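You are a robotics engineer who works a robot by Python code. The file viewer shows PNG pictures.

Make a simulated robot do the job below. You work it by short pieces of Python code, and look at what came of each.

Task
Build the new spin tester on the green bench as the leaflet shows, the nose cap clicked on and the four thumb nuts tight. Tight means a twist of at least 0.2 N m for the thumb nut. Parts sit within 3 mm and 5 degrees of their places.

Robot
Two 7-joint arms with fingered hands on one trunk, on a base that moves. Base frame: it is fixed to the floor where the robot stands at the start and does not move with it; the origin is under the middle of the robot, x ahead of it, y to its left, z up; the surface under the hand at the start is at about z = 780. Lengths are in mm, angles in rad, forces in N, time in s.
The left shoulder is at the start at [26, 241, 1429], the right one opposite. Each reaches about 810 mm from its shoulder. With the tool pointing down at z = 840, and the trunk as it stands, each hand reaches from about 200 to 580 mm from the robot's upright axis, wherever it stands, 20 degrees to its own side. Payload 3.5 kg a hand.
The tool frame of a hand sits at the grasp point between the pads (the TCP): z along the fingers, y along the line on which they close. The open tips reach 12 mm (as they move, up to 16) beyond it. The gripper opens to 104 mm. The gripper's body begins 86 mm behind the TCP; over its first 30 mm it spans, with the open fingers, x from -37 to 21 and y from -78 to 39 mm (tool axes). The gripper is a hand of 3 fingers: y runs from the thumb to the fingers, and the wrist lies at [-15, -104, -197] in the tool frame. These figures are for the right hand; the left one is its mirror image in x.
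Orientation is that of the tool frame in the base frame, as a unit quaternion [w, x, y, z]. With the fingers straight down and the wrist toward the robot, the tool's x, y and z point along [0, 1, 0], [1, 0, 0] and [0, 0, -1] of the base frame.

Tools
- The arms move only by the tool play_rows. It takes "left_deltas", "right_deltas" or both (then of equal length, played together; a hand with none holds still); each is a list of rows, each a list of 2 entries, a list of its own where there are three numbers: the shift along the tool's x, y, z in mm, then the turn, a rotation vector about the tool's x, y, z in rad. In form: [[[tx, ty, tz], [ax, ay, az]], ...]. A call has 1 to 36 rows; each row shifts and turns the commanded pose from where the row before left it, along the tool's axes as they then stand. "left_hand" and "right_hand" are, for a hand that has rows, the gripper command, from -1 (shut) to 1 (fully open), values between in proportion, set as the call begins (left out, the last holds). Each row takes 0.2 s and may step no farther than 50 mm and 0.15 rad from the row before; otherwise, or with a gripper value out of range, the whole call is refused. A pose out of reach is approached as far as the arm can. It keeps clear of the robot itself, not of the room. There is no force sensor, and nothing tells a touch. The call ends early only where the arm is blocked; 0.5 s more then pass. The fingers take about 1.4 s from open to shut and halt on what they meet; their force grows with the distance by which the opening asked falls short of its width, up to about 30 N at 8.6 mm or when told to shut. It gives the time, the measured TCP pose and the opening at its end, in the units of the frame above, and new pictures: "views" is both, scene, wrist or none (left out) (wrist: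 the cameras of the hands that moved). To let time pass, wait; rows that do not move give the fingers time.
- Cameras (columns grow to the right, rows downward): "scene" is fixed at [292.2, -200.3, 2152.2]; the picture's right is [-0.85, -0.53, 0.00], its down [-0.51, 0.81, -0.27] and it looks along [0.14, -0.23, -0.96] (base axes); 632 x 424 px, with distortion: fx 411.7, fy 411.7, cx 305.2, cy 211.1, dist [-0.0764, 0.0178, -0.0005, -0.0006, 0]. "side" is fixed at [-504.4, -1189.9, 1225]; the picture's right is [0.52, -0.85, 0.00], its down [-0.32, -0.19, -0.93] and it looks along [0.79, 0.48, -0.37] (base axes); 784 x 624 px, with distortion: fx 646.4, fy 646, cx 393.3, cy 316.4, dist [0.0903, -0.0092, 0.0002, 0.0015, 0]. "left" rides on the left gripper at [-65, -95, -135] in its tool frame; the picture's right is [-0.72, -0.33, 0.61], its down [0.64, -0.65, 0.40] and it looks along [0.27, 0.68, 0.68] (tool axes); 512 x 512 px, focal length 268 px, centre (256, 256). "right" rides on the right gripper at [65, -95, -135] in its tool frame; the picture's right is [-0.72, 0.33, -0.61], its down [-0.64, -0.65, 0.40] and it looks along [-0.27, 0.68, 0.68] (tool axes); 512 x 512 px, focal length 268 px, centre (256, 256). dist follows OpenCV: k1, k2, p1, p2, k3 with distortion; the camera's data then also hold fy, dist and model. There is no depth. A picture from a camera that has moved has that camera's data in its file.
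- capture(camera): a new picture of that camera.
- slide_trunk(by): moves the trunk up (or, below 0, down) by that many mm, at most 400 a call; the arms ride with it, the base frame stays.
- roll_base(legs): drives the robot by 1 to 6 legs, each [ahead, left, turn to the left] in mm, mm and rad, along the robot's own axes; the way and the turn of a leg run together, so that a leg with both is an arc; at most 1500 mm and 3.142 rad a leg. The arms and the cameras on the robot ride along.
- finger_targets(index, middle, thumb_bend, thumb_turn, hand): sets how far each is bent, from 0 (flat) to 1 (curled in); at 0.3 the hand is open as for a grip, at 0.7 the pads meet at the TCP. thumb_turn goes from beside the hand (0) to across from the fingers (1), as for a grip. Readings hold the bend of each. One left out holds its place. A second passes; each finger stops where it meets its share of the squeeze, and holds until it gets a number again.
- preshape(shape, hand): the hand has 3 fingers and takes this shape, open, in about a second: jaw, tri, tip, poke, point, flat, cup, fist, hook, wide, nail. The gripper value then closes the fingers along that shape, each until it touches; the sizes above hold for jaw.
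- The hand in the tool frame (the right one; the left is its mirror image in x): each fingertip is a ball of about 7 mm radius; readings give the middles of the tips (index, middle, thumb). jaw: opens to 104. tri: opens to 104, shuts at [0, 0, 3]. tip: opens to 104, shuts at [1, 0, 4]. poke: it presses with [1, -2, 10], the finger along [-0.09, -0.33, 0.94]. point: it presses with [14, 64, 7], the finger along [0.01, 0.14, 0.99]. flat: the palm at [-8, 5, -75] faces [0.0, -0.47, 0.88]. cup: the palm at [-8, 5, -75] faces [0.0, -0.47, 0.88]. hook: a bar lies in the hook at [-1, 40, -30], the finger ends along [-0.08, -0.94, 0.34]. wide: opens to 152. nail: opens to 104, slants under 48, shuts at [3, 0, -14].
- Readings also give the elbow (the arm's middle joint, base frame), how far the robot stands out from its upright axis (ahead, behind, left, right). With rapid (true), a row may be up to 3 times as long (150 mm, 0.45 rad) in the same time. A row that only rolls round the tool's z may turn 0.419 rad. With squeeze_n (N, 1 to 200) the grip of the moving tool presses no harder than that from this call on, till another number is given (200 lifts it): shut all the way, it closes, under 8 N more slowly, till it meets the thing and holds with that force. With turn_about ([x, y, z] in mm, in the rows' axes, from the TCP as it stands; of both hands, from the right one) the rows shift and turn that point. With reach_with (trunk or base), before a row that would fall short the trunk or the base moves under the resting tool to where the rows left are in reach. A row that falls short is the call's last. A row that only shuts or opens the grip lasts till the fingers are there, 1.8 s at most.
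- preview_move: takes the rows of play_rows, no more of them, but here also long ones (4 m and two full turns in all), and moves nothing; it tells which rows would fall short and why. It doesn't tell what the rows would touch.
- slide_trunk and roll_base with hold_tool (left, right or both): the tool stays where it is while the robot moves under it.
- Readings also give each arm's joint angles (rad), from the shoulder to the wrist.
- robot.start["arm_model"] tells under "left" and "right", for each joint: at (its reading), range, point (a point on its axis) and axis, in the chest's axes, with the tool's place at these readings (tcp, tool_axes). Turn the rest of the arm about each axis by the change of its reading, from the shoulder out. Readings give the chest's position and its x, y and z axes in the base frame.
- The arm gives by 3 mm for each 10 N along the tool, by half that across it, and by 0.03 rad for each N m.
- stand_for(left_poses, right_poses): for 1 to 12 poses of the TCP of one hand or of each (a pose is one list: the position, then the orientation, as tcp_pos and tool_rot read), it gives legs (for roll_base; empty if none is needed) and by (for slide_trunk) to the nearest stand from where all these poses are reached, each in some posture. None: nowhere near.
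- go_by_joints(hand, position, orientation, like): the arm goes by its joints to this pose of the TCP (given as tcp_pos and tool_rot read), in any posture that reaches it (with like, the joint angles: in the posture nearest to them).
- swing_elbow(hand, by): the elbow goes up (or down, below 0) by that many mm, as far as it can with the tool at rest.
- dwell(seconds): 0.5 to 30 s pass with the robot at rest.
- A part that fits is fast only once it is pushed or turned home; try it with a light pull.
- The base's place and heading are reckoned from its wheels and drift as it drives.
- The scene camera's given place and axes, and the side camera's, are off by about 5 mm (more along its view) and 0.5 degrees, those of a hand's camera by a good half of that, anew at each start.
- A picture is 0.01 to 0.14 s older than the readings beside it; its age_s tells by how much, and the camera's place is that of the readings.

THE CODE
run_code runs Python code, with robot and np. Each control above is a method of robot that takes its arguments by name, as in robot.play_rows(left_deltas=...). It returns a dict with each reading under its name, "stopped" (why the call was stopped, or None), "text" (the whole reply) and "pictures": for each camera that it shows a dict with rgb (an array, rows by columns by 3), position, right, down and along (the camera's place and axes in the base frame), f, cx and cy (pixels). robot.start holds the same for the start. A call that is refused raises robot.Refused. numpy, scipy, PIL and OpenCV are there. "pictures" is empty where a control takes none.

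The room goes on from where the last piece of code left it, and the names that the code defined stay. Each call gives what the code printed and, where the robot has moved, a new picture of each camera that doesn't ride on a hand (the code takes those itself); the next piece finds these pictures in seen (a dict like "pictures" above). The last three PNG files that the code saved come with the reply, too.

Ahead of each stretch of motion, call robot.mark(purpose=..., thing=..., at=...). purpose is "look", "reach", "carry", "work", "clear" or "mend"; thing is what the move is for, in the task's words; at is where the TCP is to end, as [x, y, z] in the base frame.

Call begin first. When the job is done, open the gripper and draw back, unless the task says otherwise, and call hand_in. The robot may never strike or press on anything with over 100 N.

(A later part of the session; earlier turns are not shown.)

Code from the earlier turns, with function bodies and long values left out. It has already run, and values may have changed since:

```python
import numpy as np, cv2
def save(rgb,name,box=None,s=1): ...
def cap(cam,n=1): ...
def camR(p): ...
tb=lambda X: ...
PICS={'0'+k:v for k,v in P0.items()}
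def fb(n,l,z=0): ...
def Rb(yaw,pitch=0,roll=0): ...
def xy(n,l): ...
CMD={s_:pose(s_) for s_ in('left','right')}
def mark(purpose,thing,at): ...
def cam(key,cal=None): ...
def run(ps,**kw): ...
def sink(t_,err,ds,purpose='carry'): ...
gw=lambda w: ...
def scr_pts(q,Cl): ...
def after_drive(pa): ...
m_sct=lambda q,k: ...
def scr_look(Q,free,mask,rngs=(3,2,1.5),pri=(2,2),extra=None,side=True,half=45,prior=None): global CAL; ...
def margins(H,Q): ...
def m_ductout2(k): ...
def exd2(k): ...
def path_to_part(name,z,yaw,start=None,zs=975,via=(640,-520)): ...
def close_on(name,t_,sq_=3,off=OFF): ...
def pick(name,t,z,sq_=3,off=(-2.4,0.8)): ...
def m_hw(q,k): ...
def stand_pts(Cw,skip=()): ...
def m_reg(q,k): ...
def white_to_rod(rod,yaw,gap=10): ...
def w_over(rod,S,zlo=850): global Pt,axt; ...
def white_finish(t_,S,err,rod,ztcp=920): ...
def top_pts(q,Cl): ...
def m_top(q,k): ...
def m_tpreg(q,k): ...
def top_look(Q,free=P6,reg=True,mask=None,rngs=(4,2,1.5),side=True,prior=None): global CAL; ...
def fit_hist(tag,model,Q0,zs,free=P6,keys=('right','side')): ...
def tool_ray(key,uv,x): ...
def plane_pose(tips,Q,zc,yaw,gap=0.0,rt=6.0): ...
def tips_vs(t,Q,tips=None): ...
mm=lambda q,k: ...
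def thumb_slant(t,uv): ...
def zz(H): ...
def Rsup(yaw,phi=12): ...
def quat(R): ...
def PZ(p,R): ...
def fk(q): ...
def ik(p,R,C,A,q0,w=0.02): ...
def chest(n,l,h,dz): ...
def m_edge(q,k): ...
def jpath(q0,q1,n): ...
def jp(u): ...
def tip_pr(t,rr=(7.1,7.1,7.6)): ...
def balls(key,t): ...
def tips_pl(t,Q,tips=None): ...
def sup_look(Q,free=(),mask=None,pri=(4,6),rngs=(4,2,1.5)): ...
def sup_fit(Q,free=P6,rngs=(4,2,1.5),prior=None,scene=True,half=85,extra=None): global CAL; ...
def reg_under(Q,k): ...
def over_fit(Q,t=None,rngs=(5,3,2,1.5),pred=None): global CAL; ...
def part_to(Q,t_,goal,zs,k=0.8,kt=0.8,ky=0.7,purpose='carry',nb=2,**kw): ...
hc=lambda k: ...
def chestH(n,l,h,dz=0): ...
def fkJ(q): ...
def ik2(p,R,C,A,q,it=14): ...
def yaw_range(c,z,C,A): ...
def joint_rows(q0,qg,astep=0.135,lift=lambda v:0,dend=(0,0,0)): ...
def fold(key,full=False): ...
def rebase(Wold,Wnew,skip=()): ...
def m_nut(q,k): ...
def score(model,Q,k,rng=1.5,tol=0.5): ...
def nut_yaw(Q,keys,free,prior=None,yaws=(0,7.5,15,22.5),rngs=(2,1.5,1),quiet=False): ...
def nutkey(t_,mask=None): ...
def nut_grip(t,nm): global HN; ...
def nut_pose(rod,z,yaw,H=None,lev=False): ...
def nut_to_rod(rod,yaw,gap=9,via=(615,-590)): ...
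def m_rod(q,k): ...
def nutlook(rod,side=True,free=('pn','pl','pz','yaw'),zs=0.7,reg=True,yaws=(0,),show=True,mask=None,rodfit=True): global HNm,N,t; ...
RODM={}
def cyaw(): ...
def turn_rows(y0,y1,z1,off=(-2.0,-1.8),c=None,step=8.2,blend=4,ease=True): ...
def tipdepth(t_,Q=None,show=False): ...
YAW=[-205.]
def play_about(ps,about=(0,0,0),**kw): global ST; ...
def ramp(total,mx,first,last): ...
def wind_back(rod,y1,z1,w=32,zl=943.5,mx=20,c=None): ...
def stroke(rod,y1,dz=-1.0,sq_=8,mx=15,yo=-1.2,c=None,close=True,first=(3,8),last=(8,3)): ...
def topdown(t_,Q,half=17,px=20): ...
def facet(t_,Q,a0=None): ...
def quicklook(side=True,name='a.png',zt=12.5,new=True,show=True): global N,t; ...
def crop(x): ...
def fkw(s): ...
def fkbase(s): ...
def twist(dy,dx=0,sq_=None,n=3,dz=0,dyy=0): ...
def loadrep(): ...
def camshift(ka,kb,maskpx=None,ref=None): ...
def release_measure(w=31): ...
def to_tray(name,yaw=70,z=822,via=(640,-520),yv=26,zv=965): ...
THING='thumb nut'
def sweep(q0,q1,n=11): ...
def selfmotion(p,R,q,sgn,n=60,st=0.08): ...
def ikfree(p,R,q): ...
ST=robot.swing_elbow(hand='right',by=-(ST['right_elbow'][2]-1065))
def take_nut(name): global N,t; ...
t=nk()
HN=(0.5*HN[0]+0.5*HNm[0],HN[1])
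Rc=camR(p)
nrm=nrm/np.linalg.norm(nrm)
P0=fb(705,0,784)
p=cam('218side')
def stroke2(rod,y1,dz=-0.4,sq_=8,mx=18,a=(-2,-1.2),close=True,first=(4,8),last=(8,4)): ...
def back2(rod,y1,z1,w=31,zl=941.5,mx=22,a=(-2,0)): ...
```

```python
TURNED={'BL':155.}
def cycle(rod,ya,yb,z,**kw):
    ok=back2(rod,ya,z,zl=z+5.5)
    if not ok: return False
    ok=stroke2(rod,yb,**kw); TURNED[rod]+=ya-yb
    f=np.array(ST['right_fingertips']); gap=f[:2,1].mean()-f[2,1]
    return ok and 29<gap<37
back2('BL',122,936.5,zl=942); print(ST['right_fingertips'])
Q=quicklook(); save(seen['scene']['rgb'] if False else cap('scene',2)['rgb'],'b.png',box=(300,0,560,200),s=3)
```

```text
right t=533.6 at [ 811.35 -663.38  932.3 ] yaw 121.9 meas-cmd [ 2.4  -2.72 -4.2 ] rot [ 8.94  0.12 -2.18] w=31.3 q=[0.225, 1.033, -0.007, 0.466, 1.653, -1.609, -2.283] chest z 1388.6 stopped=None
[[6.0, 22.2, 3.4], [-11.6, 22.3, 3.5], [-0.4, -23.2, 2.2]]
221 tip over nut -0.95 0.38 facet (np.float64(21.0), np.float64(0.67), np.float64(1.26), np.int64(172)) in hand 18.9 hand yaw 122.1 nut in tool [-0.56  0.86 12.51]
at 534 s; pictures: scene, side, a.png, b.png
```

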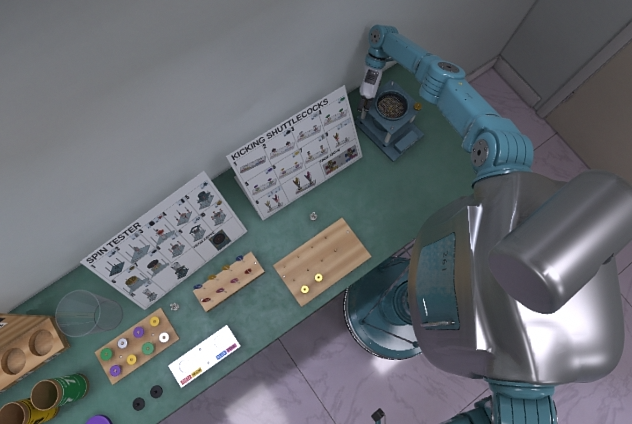

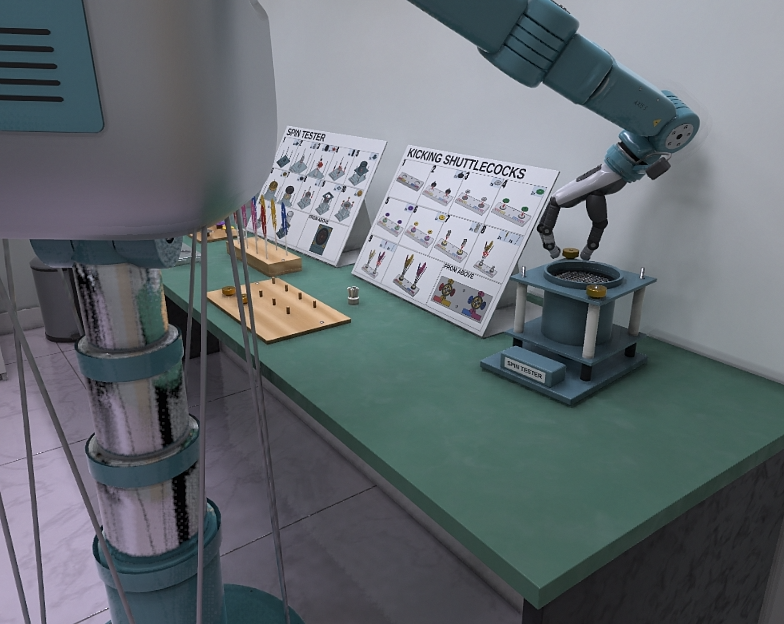

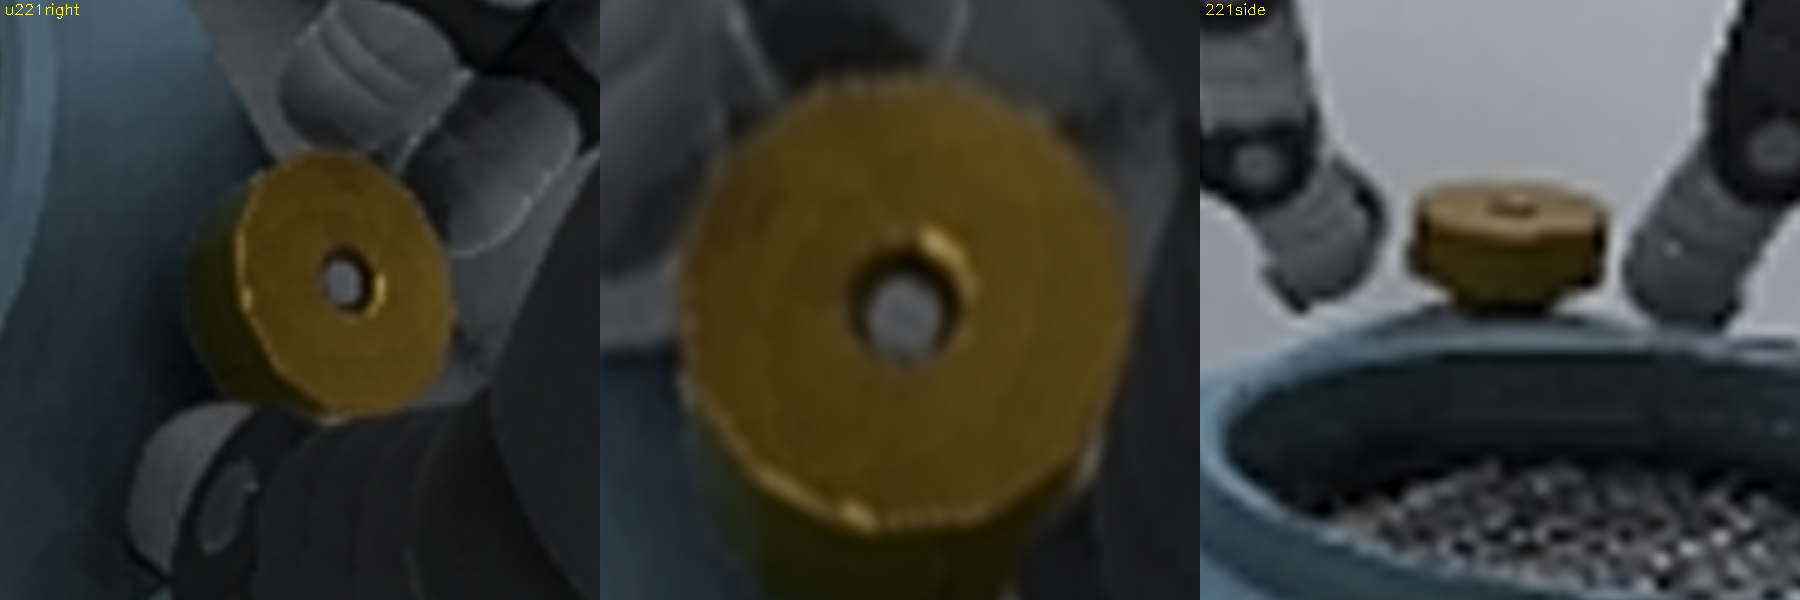

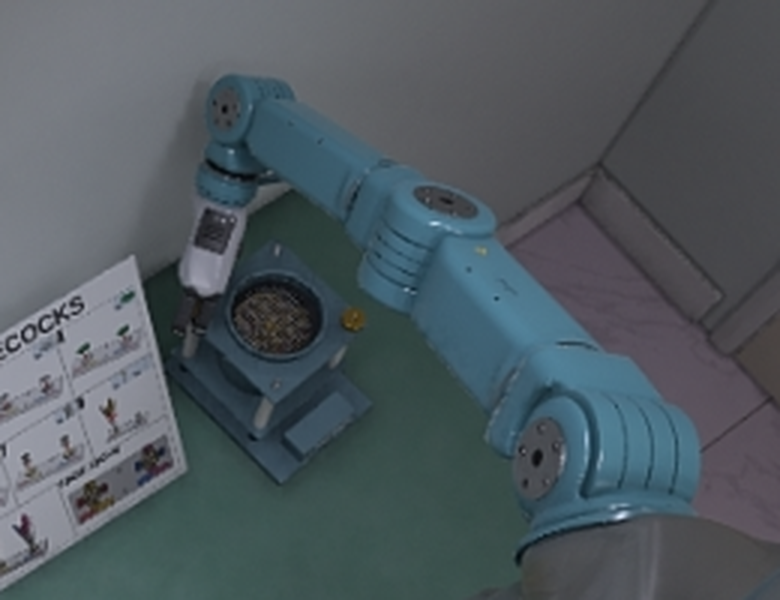

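```python
p0,R0=CMD['right']; ps=turn_rows(122,-52,933.0,off=(-1.5,-0.8),c=RODM['BL'])
ps=[(p0,R0)]+[(p-[0,0,0.8*min(1,(i+1)/2)*(1-i/len(ps))],R) for i,(p,R) in enumerate(ps)]
mark('work',THING,ps[-1][0]); run(ps,grip=-1,squeeze_n=8); YAW[0]=-52.; TURNED['BL']+=174; print(ST['right_fingertips'])
Q=quicklook(zt=11)
```

```text
right t=539.1 at [ 812.18 -664.33  930.  ] yaw -52.4 meas-cmd [-0.14 -5.03 -2.97] rot [ 8.21 -2.15 -6.16] w=16.6 q=[-0.169, 0.426, 0.564, 1.66, -0.152, -1.536, 1.314] chest z 1387.3 stopped=None
[[6.0, 16.7, 4.1], [-12.2, 13.0, 3.0], [0.4, -17.8, 3.6]]
222 tip over nut 0.05 0.52 facet (np.float64(8.5), np.float64(1.57), np.float64(1.75), np.int64(156)) in hand 0.5 hand yaw -52.0 nut in tool [-0.92  0.63 11.  ]
at 539 s; pictures: scene, side, a.png
```

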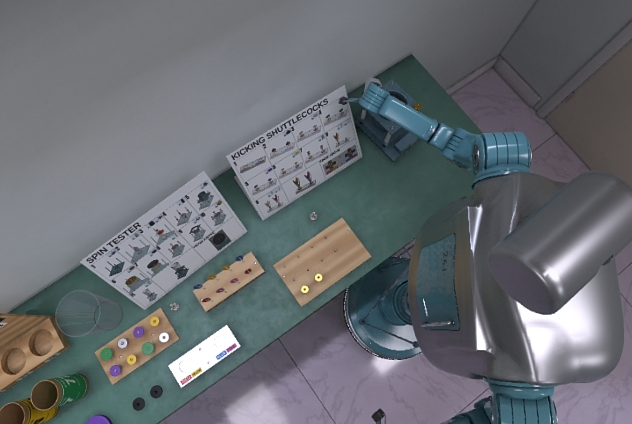

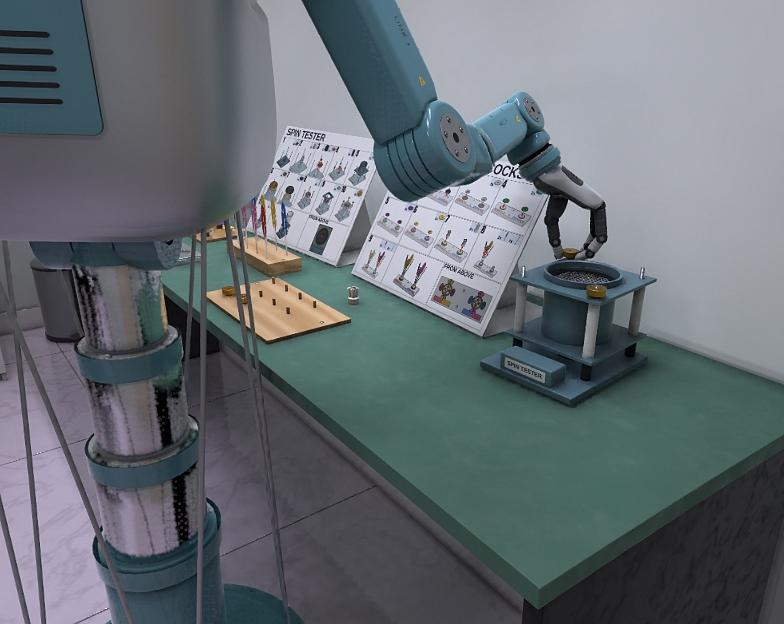

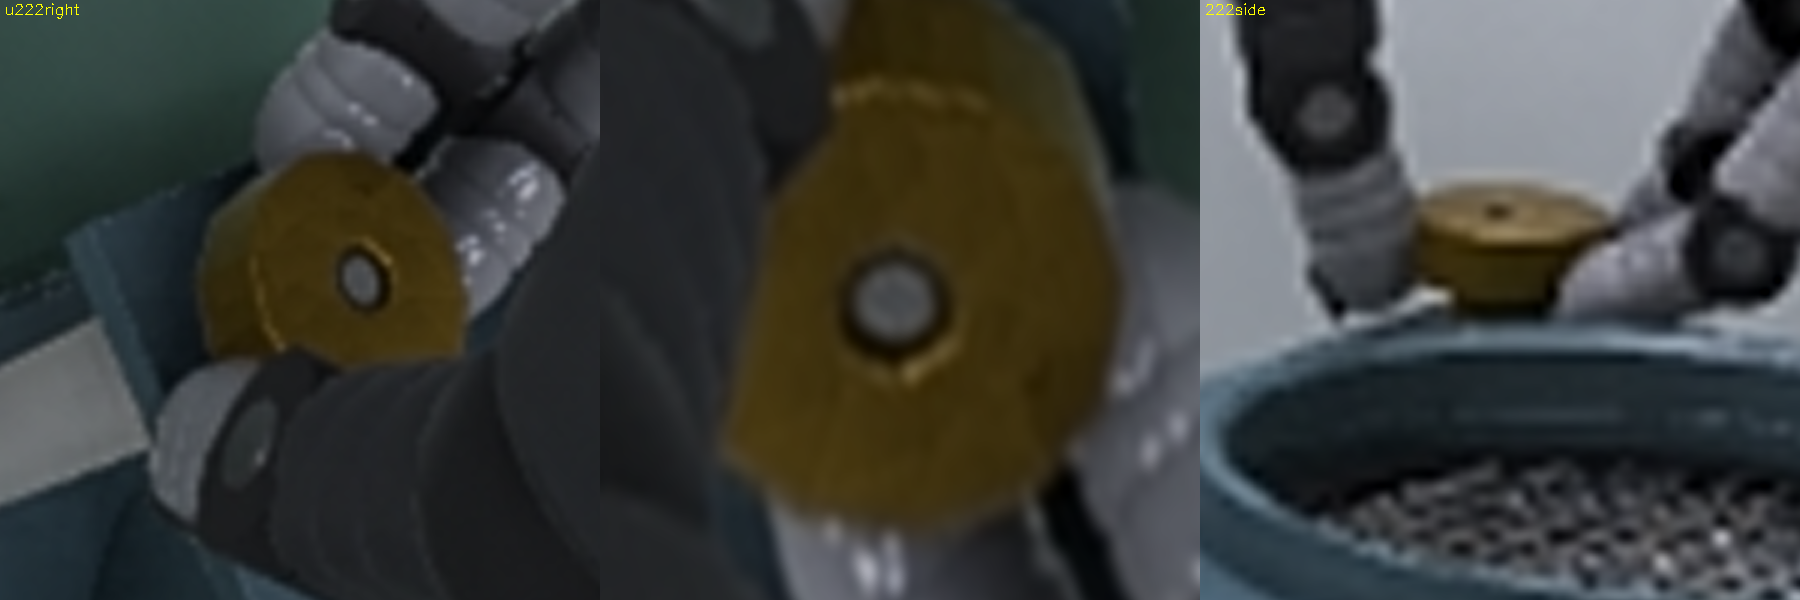

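```python
for z in (937.3,936.9,936.5):
    if not cycle('BL',122,-52,z): print('check'); break
print(TURNED); Q=quicklook()
```

```text
right t=543.1 at [ 811.64 -663.8   933.3 ] yaw 121.6 meas-cmd [ 2.68 -3.14 -4.  ] rot [ 6.25  0.98 -6.16] w=30.6 q=[0.197, 1.042, -0.01, 0.499, 1.681, -1.6, -2.262] chest z 1386.7 stopped=None
right t=547.0 at [ 815.15 -664.94  933.9 ] yaw -52.5 meas-cmd [ 2.18 -5.62 -3.  ] rot [-1.73 -1.01 -8.41] w=17.8 q=[-0.126, 0.374, 0.606, 1.66, -0.22, -1.532, 1.246] chest z 1387.0 stopped=None
    [[5.5, 14.0, 4.1], [-10.9, 13.9, 3.6], [0.4, -19.5, 2.7]]
right t=550.9 at [ 810.54 -662.74  933.5 ] yaw 121.5 meas-cmd [ 1.59 -2.08 -3.4 ] rot [ 7.11  3.68 -8.16] w=30.6 q=[0.199, 1.045, -0.023, 0.499, 1.693, -1.6, -2.26] chest z 1385.5 stopped=None
right t=554.6 at [ 813.49 -664.87  933.2 ] yaw -52.5 meas-cmd [ 0.53 -5.56 -3.3 ] rot [ 9.93 -1.14 -8.41] w=16.6 q=[-0.145, 0.391, 0.597, 1.662, -0.19, -1.531, 1.271] chest z 1388.1 stopped=None
    [[5.9, 14.7, 4.3], [-11.2, 11.9, 4.4], [-1.5, -19.5, 3.2]]
right t=558.6 at [ 812.6  -662.75  934.  ] yaw 121.5 meas-cmd [ 3.65 -2.09 -2.5 ] rot [ 2.63  3.61 -8.16] w=30.0 q=[0.185, 1.045, -0.009, 0.515, 1.689, -1.599, -2.248] chest z 1385.4 stopped=None
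right t=562.5 at [ 813.11 -665.25  932.8 ] yaw -52.6 meas-cmd [ 0.14 -5.93 -3.3 ] rot [  6.48  -3.16 -10.39] w=15.2 q=[-0.131, 0.377, 0.611, 1.665, -0.208, -1.536, 1.25] chest z 1386.0 stopped=None
    [[6.5, 14.6, 4.0], [-11.2, 11.5, 4.1], [-0.9, -19.8, 3.1]]
{'BL': 851.0}
223 tip over nut 0.5 0.15 facet (np.float64(7.0), np.float64(1.04), np.float64(1.41), np.int64(139)) in hand 29.2 hand yaw -52.2 nut in tool [-0.26 -2.04 12.51]
at 562 s; pictures: scene, side, a.png
```

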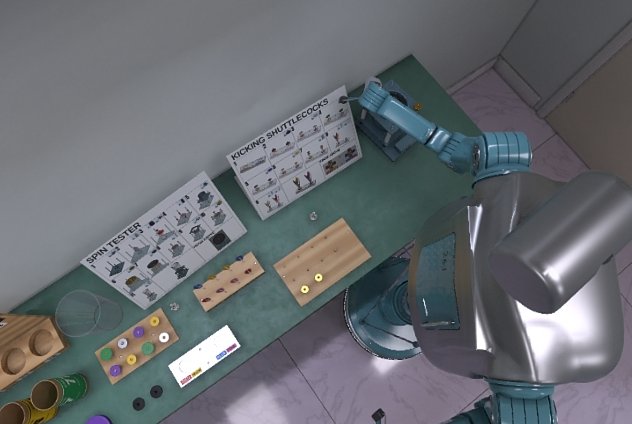

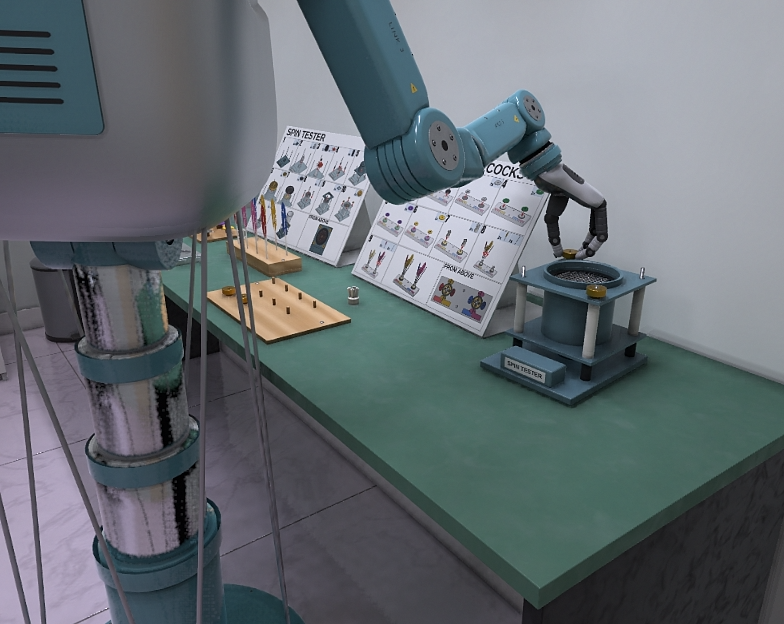

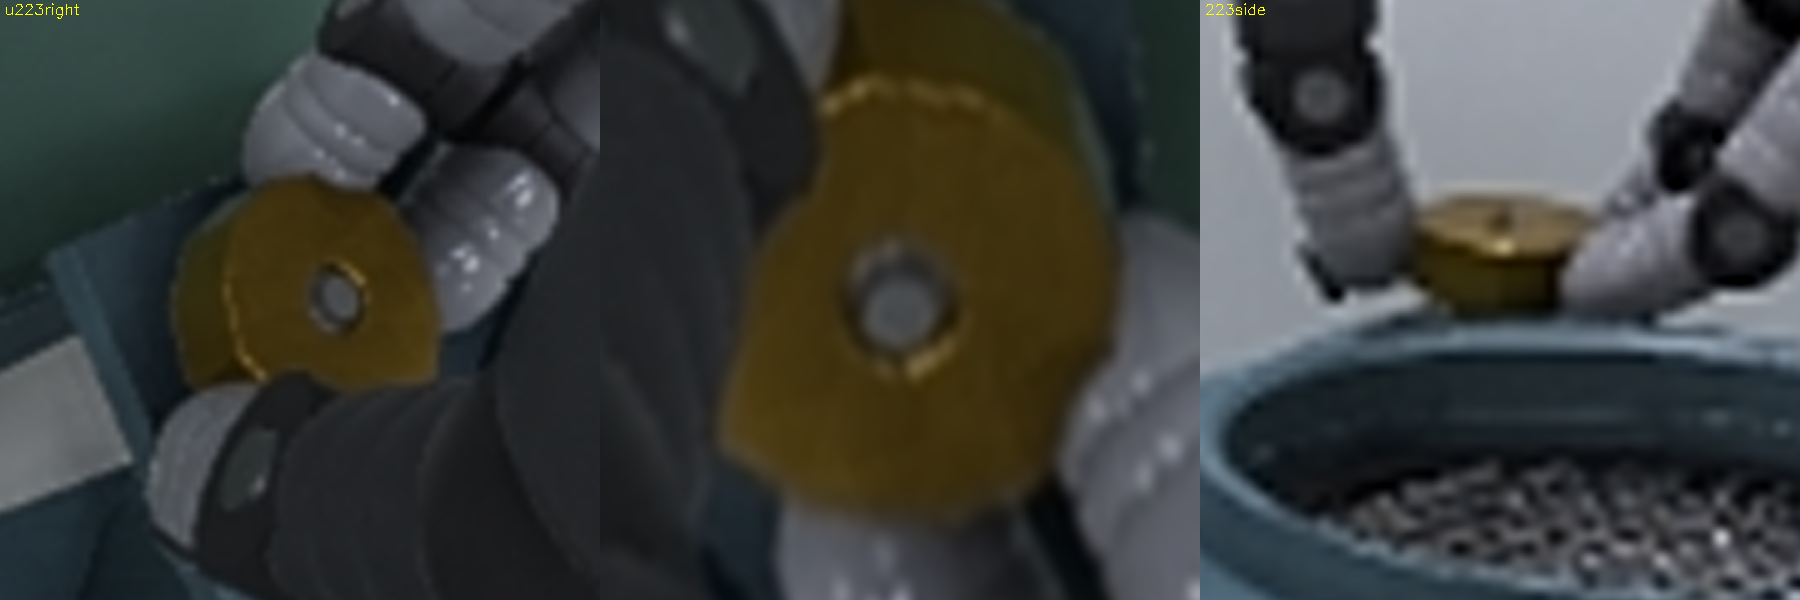

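```python
for z in (936.1,935.7,935.3,934.9):
    if not cycle('BL',122,-52,z): print('check'); break
print(TURNED); Q=quicklook()
```

```text
right t=566.4 at [ 811.85 -664.58  933.7 ] yaw 121.4 meas-cmd [ 2.9  -3.92 -2.4 ] rot [  8.09  -2.57 -10.15] w=30.0 q=[0.169, 1.051, -0.007, 0.529, 1.702, -1.592, -2.244] chest z 1384.4 stopped=None
right t=570.2 at [ 814.31 -663.98  932.6 ] yaw -52.7 meas-cmd [ 1.35 -4.67 -3.1 ] rot [  5.77  -5.89 -12.37] w=18.2 q=[-0.141, 0.391, 0.595, 1.667, -0.195, -1.539, 1.274] chest z 1384.7 stopped=None
    [[6.8, 13.4, 3.4], [-12.2, 13.3, 4.7], [0.7, -18.7, 2.8]]
right t=574.2 at [ 810.97 -663.76  932.8 ] yaw 121.5 meas-cmd [ 2.01 -3.1  -2.9 ] rot [10.72  1.04 -8.16] w=30.8 q=[0.187, 1.042, -0.003, 0.506, 1.688, -1.599, -2.26] chest z 1387.8 stopped=None
right t=577.8 at [ 814.09 -666.03  932.1 ] yaw -52.5 meas-cmd [ 1.12 -6.72 -3.2 ] rot [ 7.49 -4.88 -8.41] w=15.7 q=[-0.129, 0.372, 0.616, 1.662, -0.211, -1.525, 1.244] chest z 1386.9 stopped=None
    [[6.4, 13.7, 3.7], [-10.9, 12.1, 3.9], [-0.4, -19.8, 3.2]]
right t=581.9 at [ 809.86 -665.52  931.8 ] yaw 121.6 meas-cmd [ 0.91 -4.86 -3.5 ] rot [10.78 -3.43 -6.16] w=31.4 q=[0.188, 1.044, -0.014, 0.501, 1.696, -1.595, -2.267] chest z 1386.7 stopped=None
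right t=586.0 at [ 814.58 -663.33  931.6 ] yaw -52.7 meas-cmd [ 1.62 -4.02 -3.3 ] rot [  4.76  -4.17 -12.37] w=17.8 q=[-0.136, 0.387, 0.597, 1.663, -0.199, -1.539, 1.269] chest z 1387.3 stopped=None
    [[6.4, 13.8, 4.3], [-11.1, 14.8, 4.3], [-0.5, -19.4, 2.8]]
right t=590.1 at [ 810.16 -664.42  931.  ] yaw 121.4 meas-cmd [ 1.21 -3.76 -3.9 ] rot [  5.33   2.76 -10.15] w=31.3 q=[0.185, 1.044, -0.009, 0.51, 1.689, -1.597, -2.253] chest z 1387.3 stopped=None
right t=594.3 at [ 813.9  -664.81  931.2 ] yaw -52.7 meas-cmd [ 0.94 -5.49 -3.3 ] rot [  9.22  -3.87 -12.37] w=18.3 q=[-0.133, 0.379, 0.606, 1.658, -0.204, -1.527, 1.26] chest z 1387.2 stopped=None
    [[6.5, 15.2, 2.7], [-10.6, 14.4, 3.3], [-1.3, -18.4, 3.1]]
{'BL': 1547.0}
224 tip over nut -0.05 0.81 facet (np.float64(18.5), np.float64(1.4), np.float64(1.5), np.int64(137)) in hand 10.6 hand yaw -52.1 nut in tool [-1.39 -1.14 12.51]
at 594 s; pictures: scene, side, a.png
```

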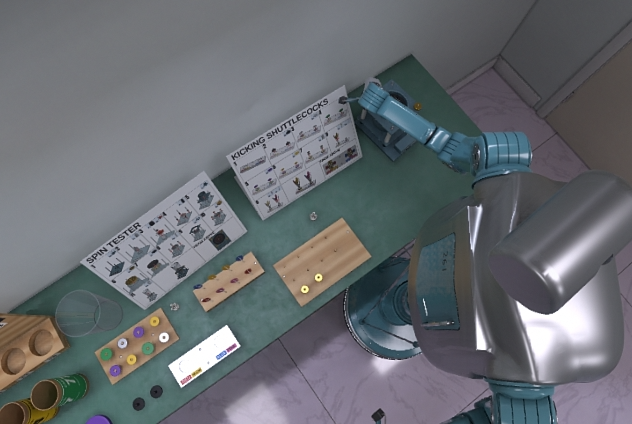

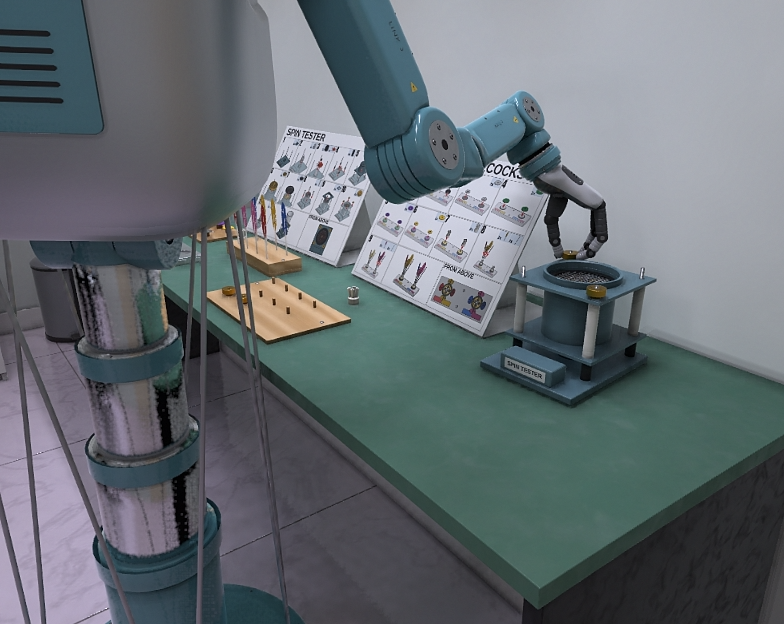

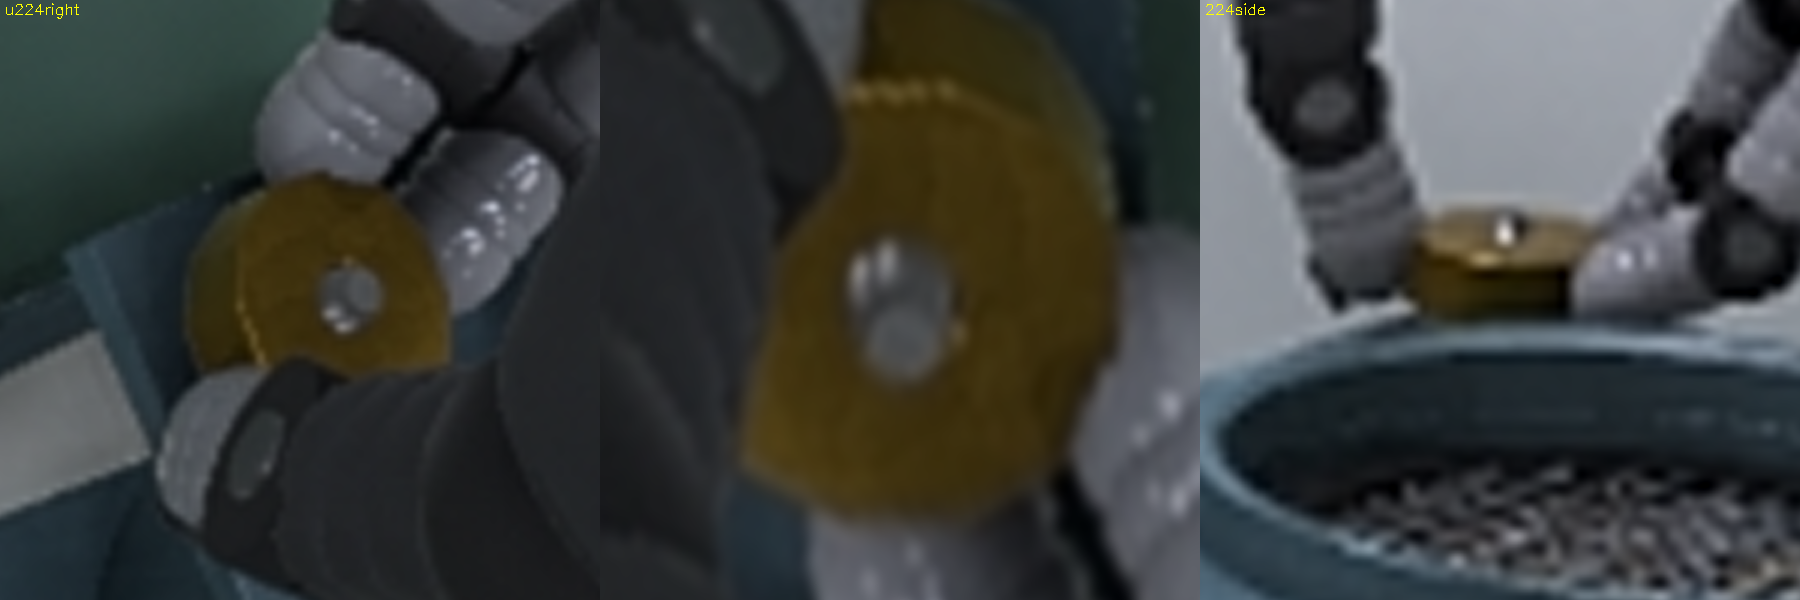

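```python
back2('BL',122,934.9,zl=940.5); Q=quicklook(show=False)
stroke2('BL',44,dz=-0.3,mx=12,a=(-1.2,-1.2)); TURNED['BL']+=78; loadrep()
Q=quicklook()
```

```text
right t=598.5 at [ 809.79 -665.34  931.9 ] yaw 121.3 meas-cmd [ 0.83 -4.68 -3.  ] rot [  4.47   0.06 -12.15] w=31.0 q=[0.183, 1.045, -0.019, 0.508, 1.698, -1.59, -2.257] chest z 1387.0 stopped=None
225 tip over nut 0.95 0.3 facet (np.float64(14.5), np.float64(0.9), np.float64(1.29), np.int64(164)) in hand 12.8 hand yaw 121.7 nut in tool [-0.93 -0.54 12.5 ]
right t=601.2 at [ 812.03 -661.36  929.4 ] yaw 43.6 meas-cmd [ 1.35 -3.46 -5.2 ] rot [ 0.4   1.96 -7.49] w=16.0 q=[-0.867, 0.972, 0.501, 1.468, 1.585, -0.482, -0.55] chest z 1387.5 stopped=None
    [[6.3, 12.2, 4.6], [-11.5, 13.7, 3.6], [0.7, -20.5, 2.8]]
601.2 fk-cmd (tool) [-2.7 -0.8  3.2] [-1.  3.  6.] tcp-cmd [-3.4 -1.4  5.2] [1. 2. 7.] [[6.3, 12.2, 4.6], [-11.5, 13.7, 3.6], [0.7, -20.5, 2.8]] [0.66, 0.64, 0.62, 1.0]
226 tip over nut -1.2 0.61 facet (np.float64(6.0), np.float64(0.97), np.float64(1.58), np.int64(142)) in hand 22.1 hand yaw 43.9 nut in tool [-2.36 -2.43 12.5 ]
at 601 s; pictures: scene, side, a.png
```

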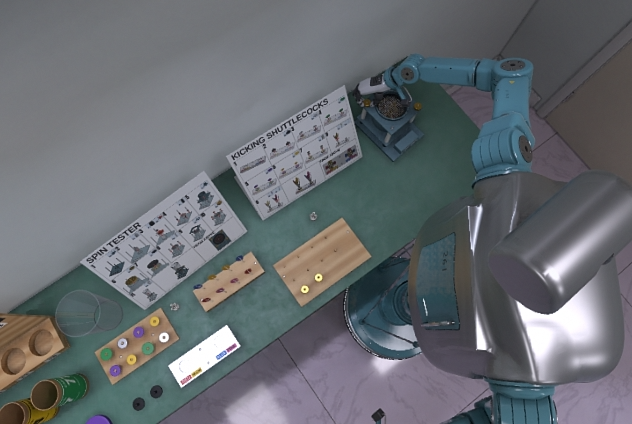

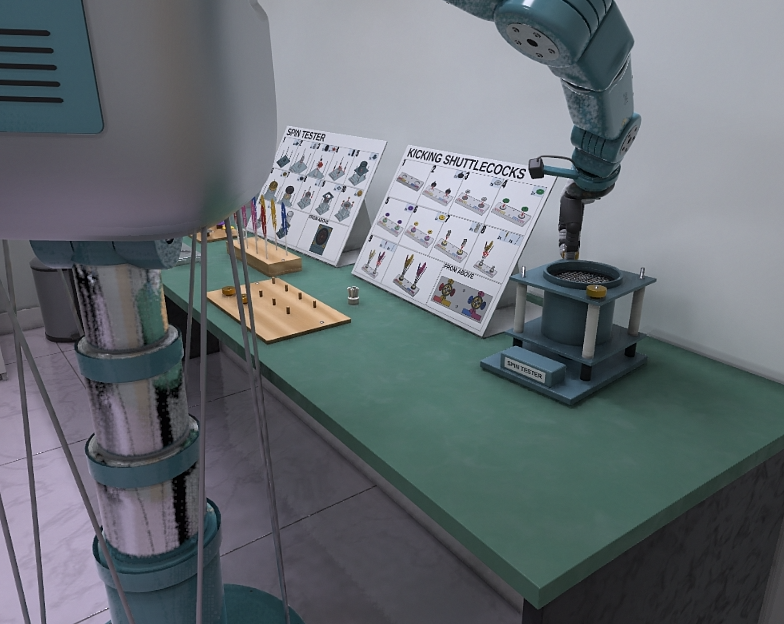

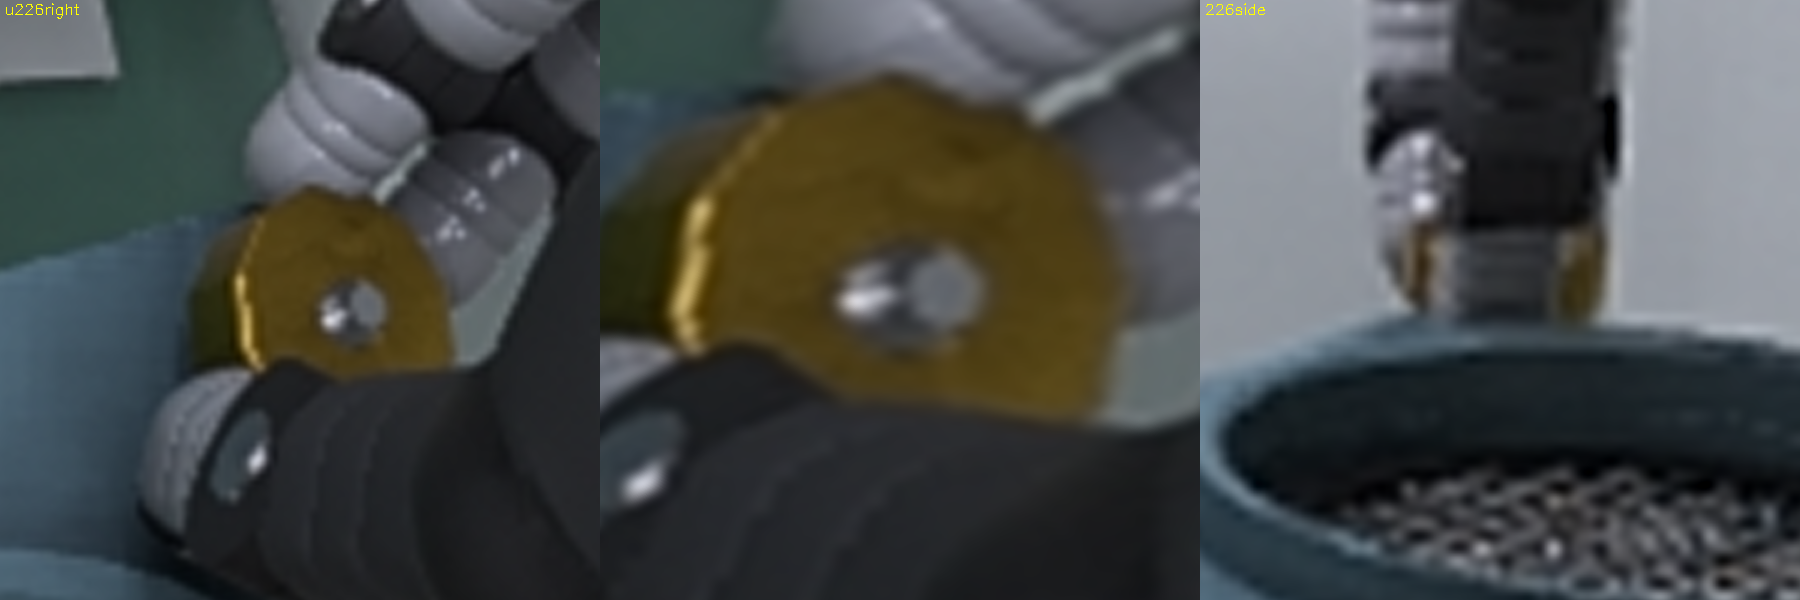

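```python
stroke2('BL',-4,dz=0,mx=10,a=(-1.2,-1.2),close=False); TURNED['BL']+=48; loadrep()
Q=quicklook()
```

```text
right t=603.2 at [ 814.29 -661.07  931.2 ] yaw -4.6 meas-cmd [ 2.36 -2.58 -3.4 ] rot [  7.67  -3.04 -10.92] w=15.9 q=[-0.557, 0.592, 0.592, 1.737, 0.347, -0.97, 0.756] chest z 1387.0 stopped=None
    [[6.3, 12.2, 4.6], [-11.5, 13.7, 3.6], [3.5, -18.6, 3.0]]
603.2 fk-cmd (tool) [-2.   2.9  2.3] [-5.  8. 10.] tcp-cmd [-2.4  2.5  3.4] [-2.  8. 11.] [[6.3, 12.2, 4.6], [-11.5, 13.7, 3.6], [3.5, -18.6, 3.0]] [0.66, 0.65, 0.62, 1.0]
227 tip over nut -1.65 0.23 facet (np.float64(24.0), np.float64(1.19), np.float64(1.32), np.int64(112)) in hand 28.3 hand yaw -4.3 nut in tool [-2.92 -2.82 12.49]
at 603 s; pictures: scene, side, a.png
```

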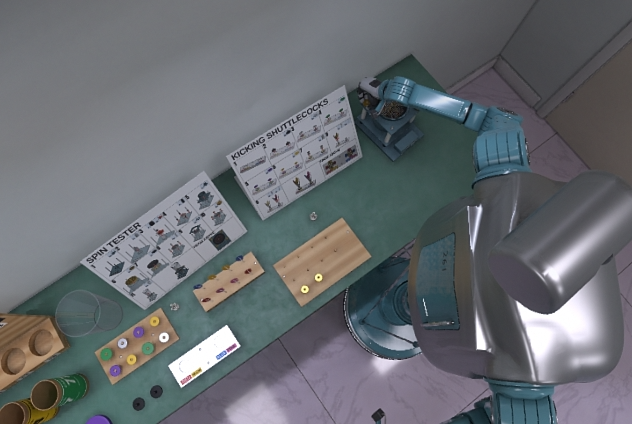

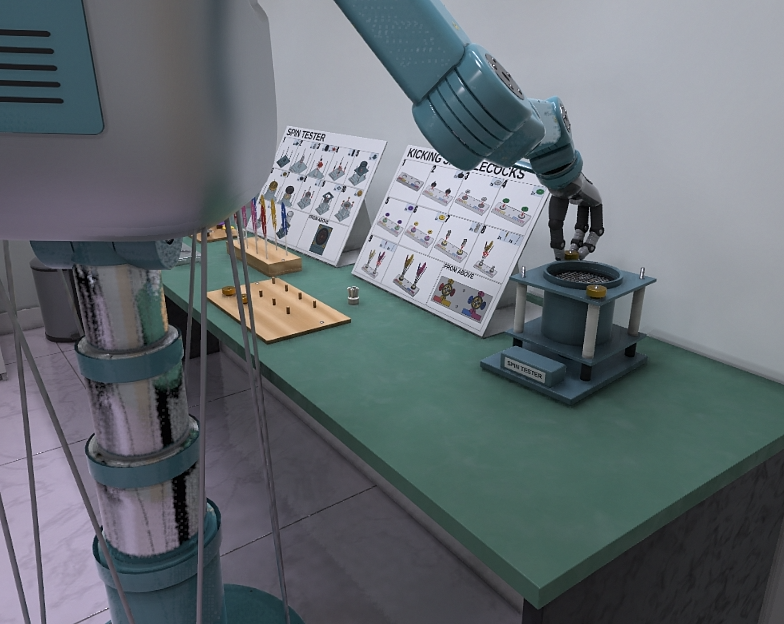

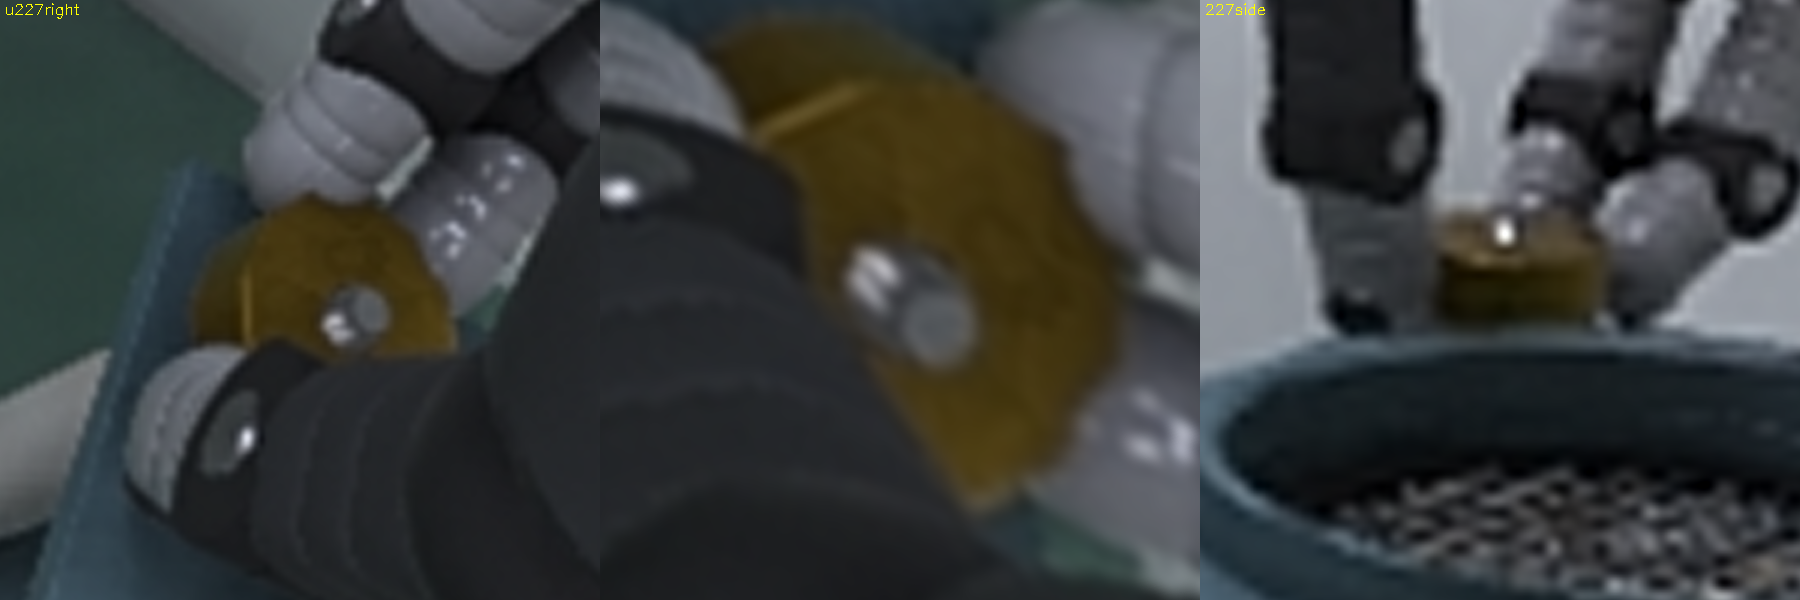

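```python
twist(-18,dx=-1.8,sq_=20,n=4); TURNED['BL']+=18
Q=quicklook()
```

```text
604.4 fk-cmd (tool) [2.4 2.7 3.1] [-2. 12.  2.] tcp-cmd [0.9 3.1 2.6] [-1. 13.  5.] [[5.6, 10.7, 2.7], [-10.0, 15.1, 3.8], [-3.0, -17.4, 3.2]] [0.68, 0.64, 0.62, 1.0]
228 tip over nut -1.2 4.13 facet (np.float64(25.5), np.float64(1.7), np.float64(2.08), np.int64(71)) in hand 17.4 hand yaw -21.9 nut in tool [-3.08  0.03 12.49]
at 604 s; pictures: scene, side, a.png
```

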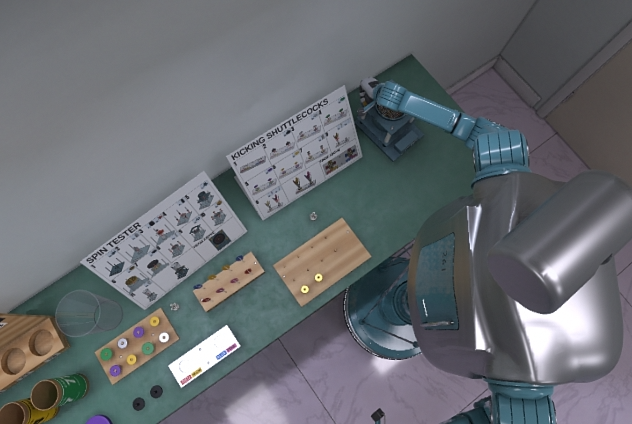

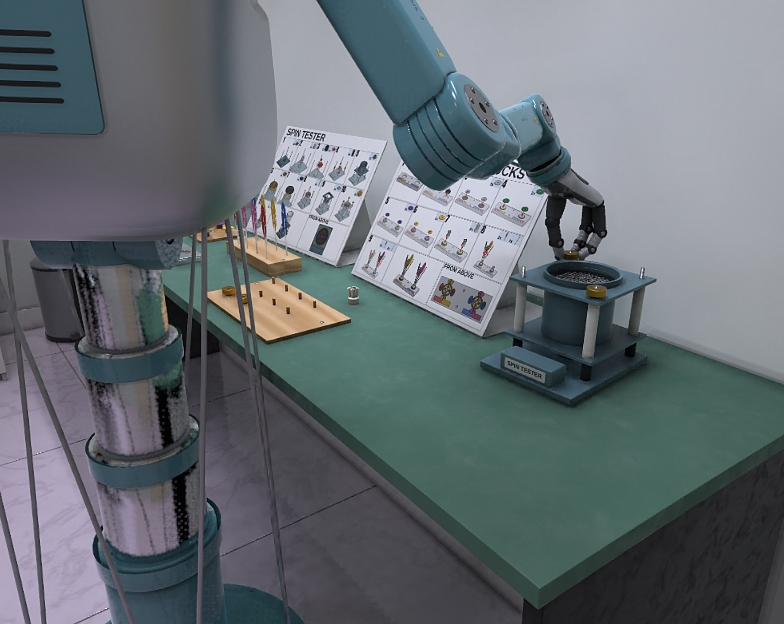

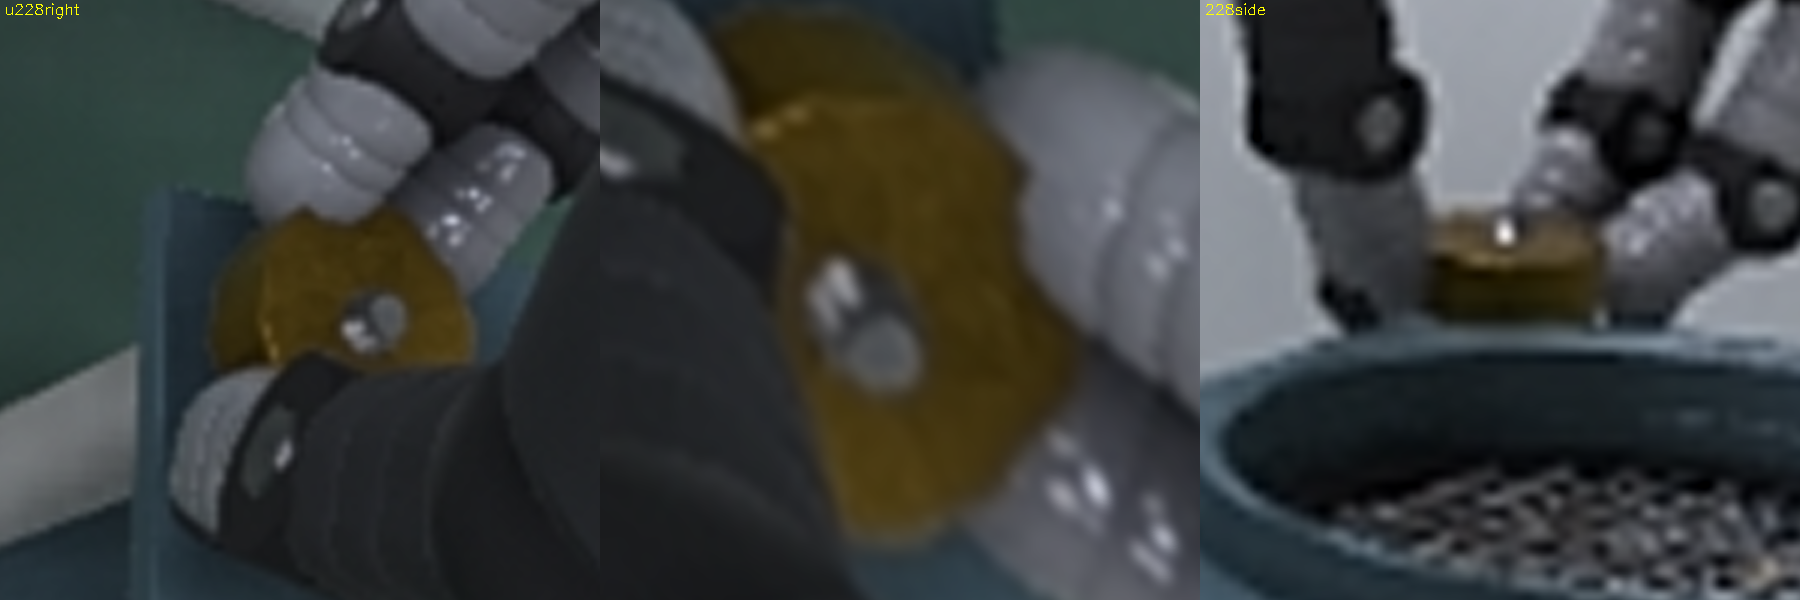

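```python
twist(-28,dx=-2.2,sq_=30,n=6,dyy=-1); TURNED['BL']+=28
Q=quicklook()
```

```text
605.9 fk-cmd (tool) [6.6 3.7 2.2] [ 4. 20.  2.] tcp-cmd [6.4 3.1 2.4] [ 3. 21.  3.] [[5.1, 11.4, 3.0], [-12.2, 14.4, 4.2], [-2.4, -17.4, 2.9]] [0.68, 0.64, 0.62, 1.0]
229 tip over nut 2.0 5.28 facet (np.float64(21.0), np.float64(1.33), np.float64(1.59), np.int64(71)) in hand 10.8 hand yaw -49.8 nut in tool [-2.34 -0.51 12.49]
at 606 s; pictures: scene, side, a.png
```

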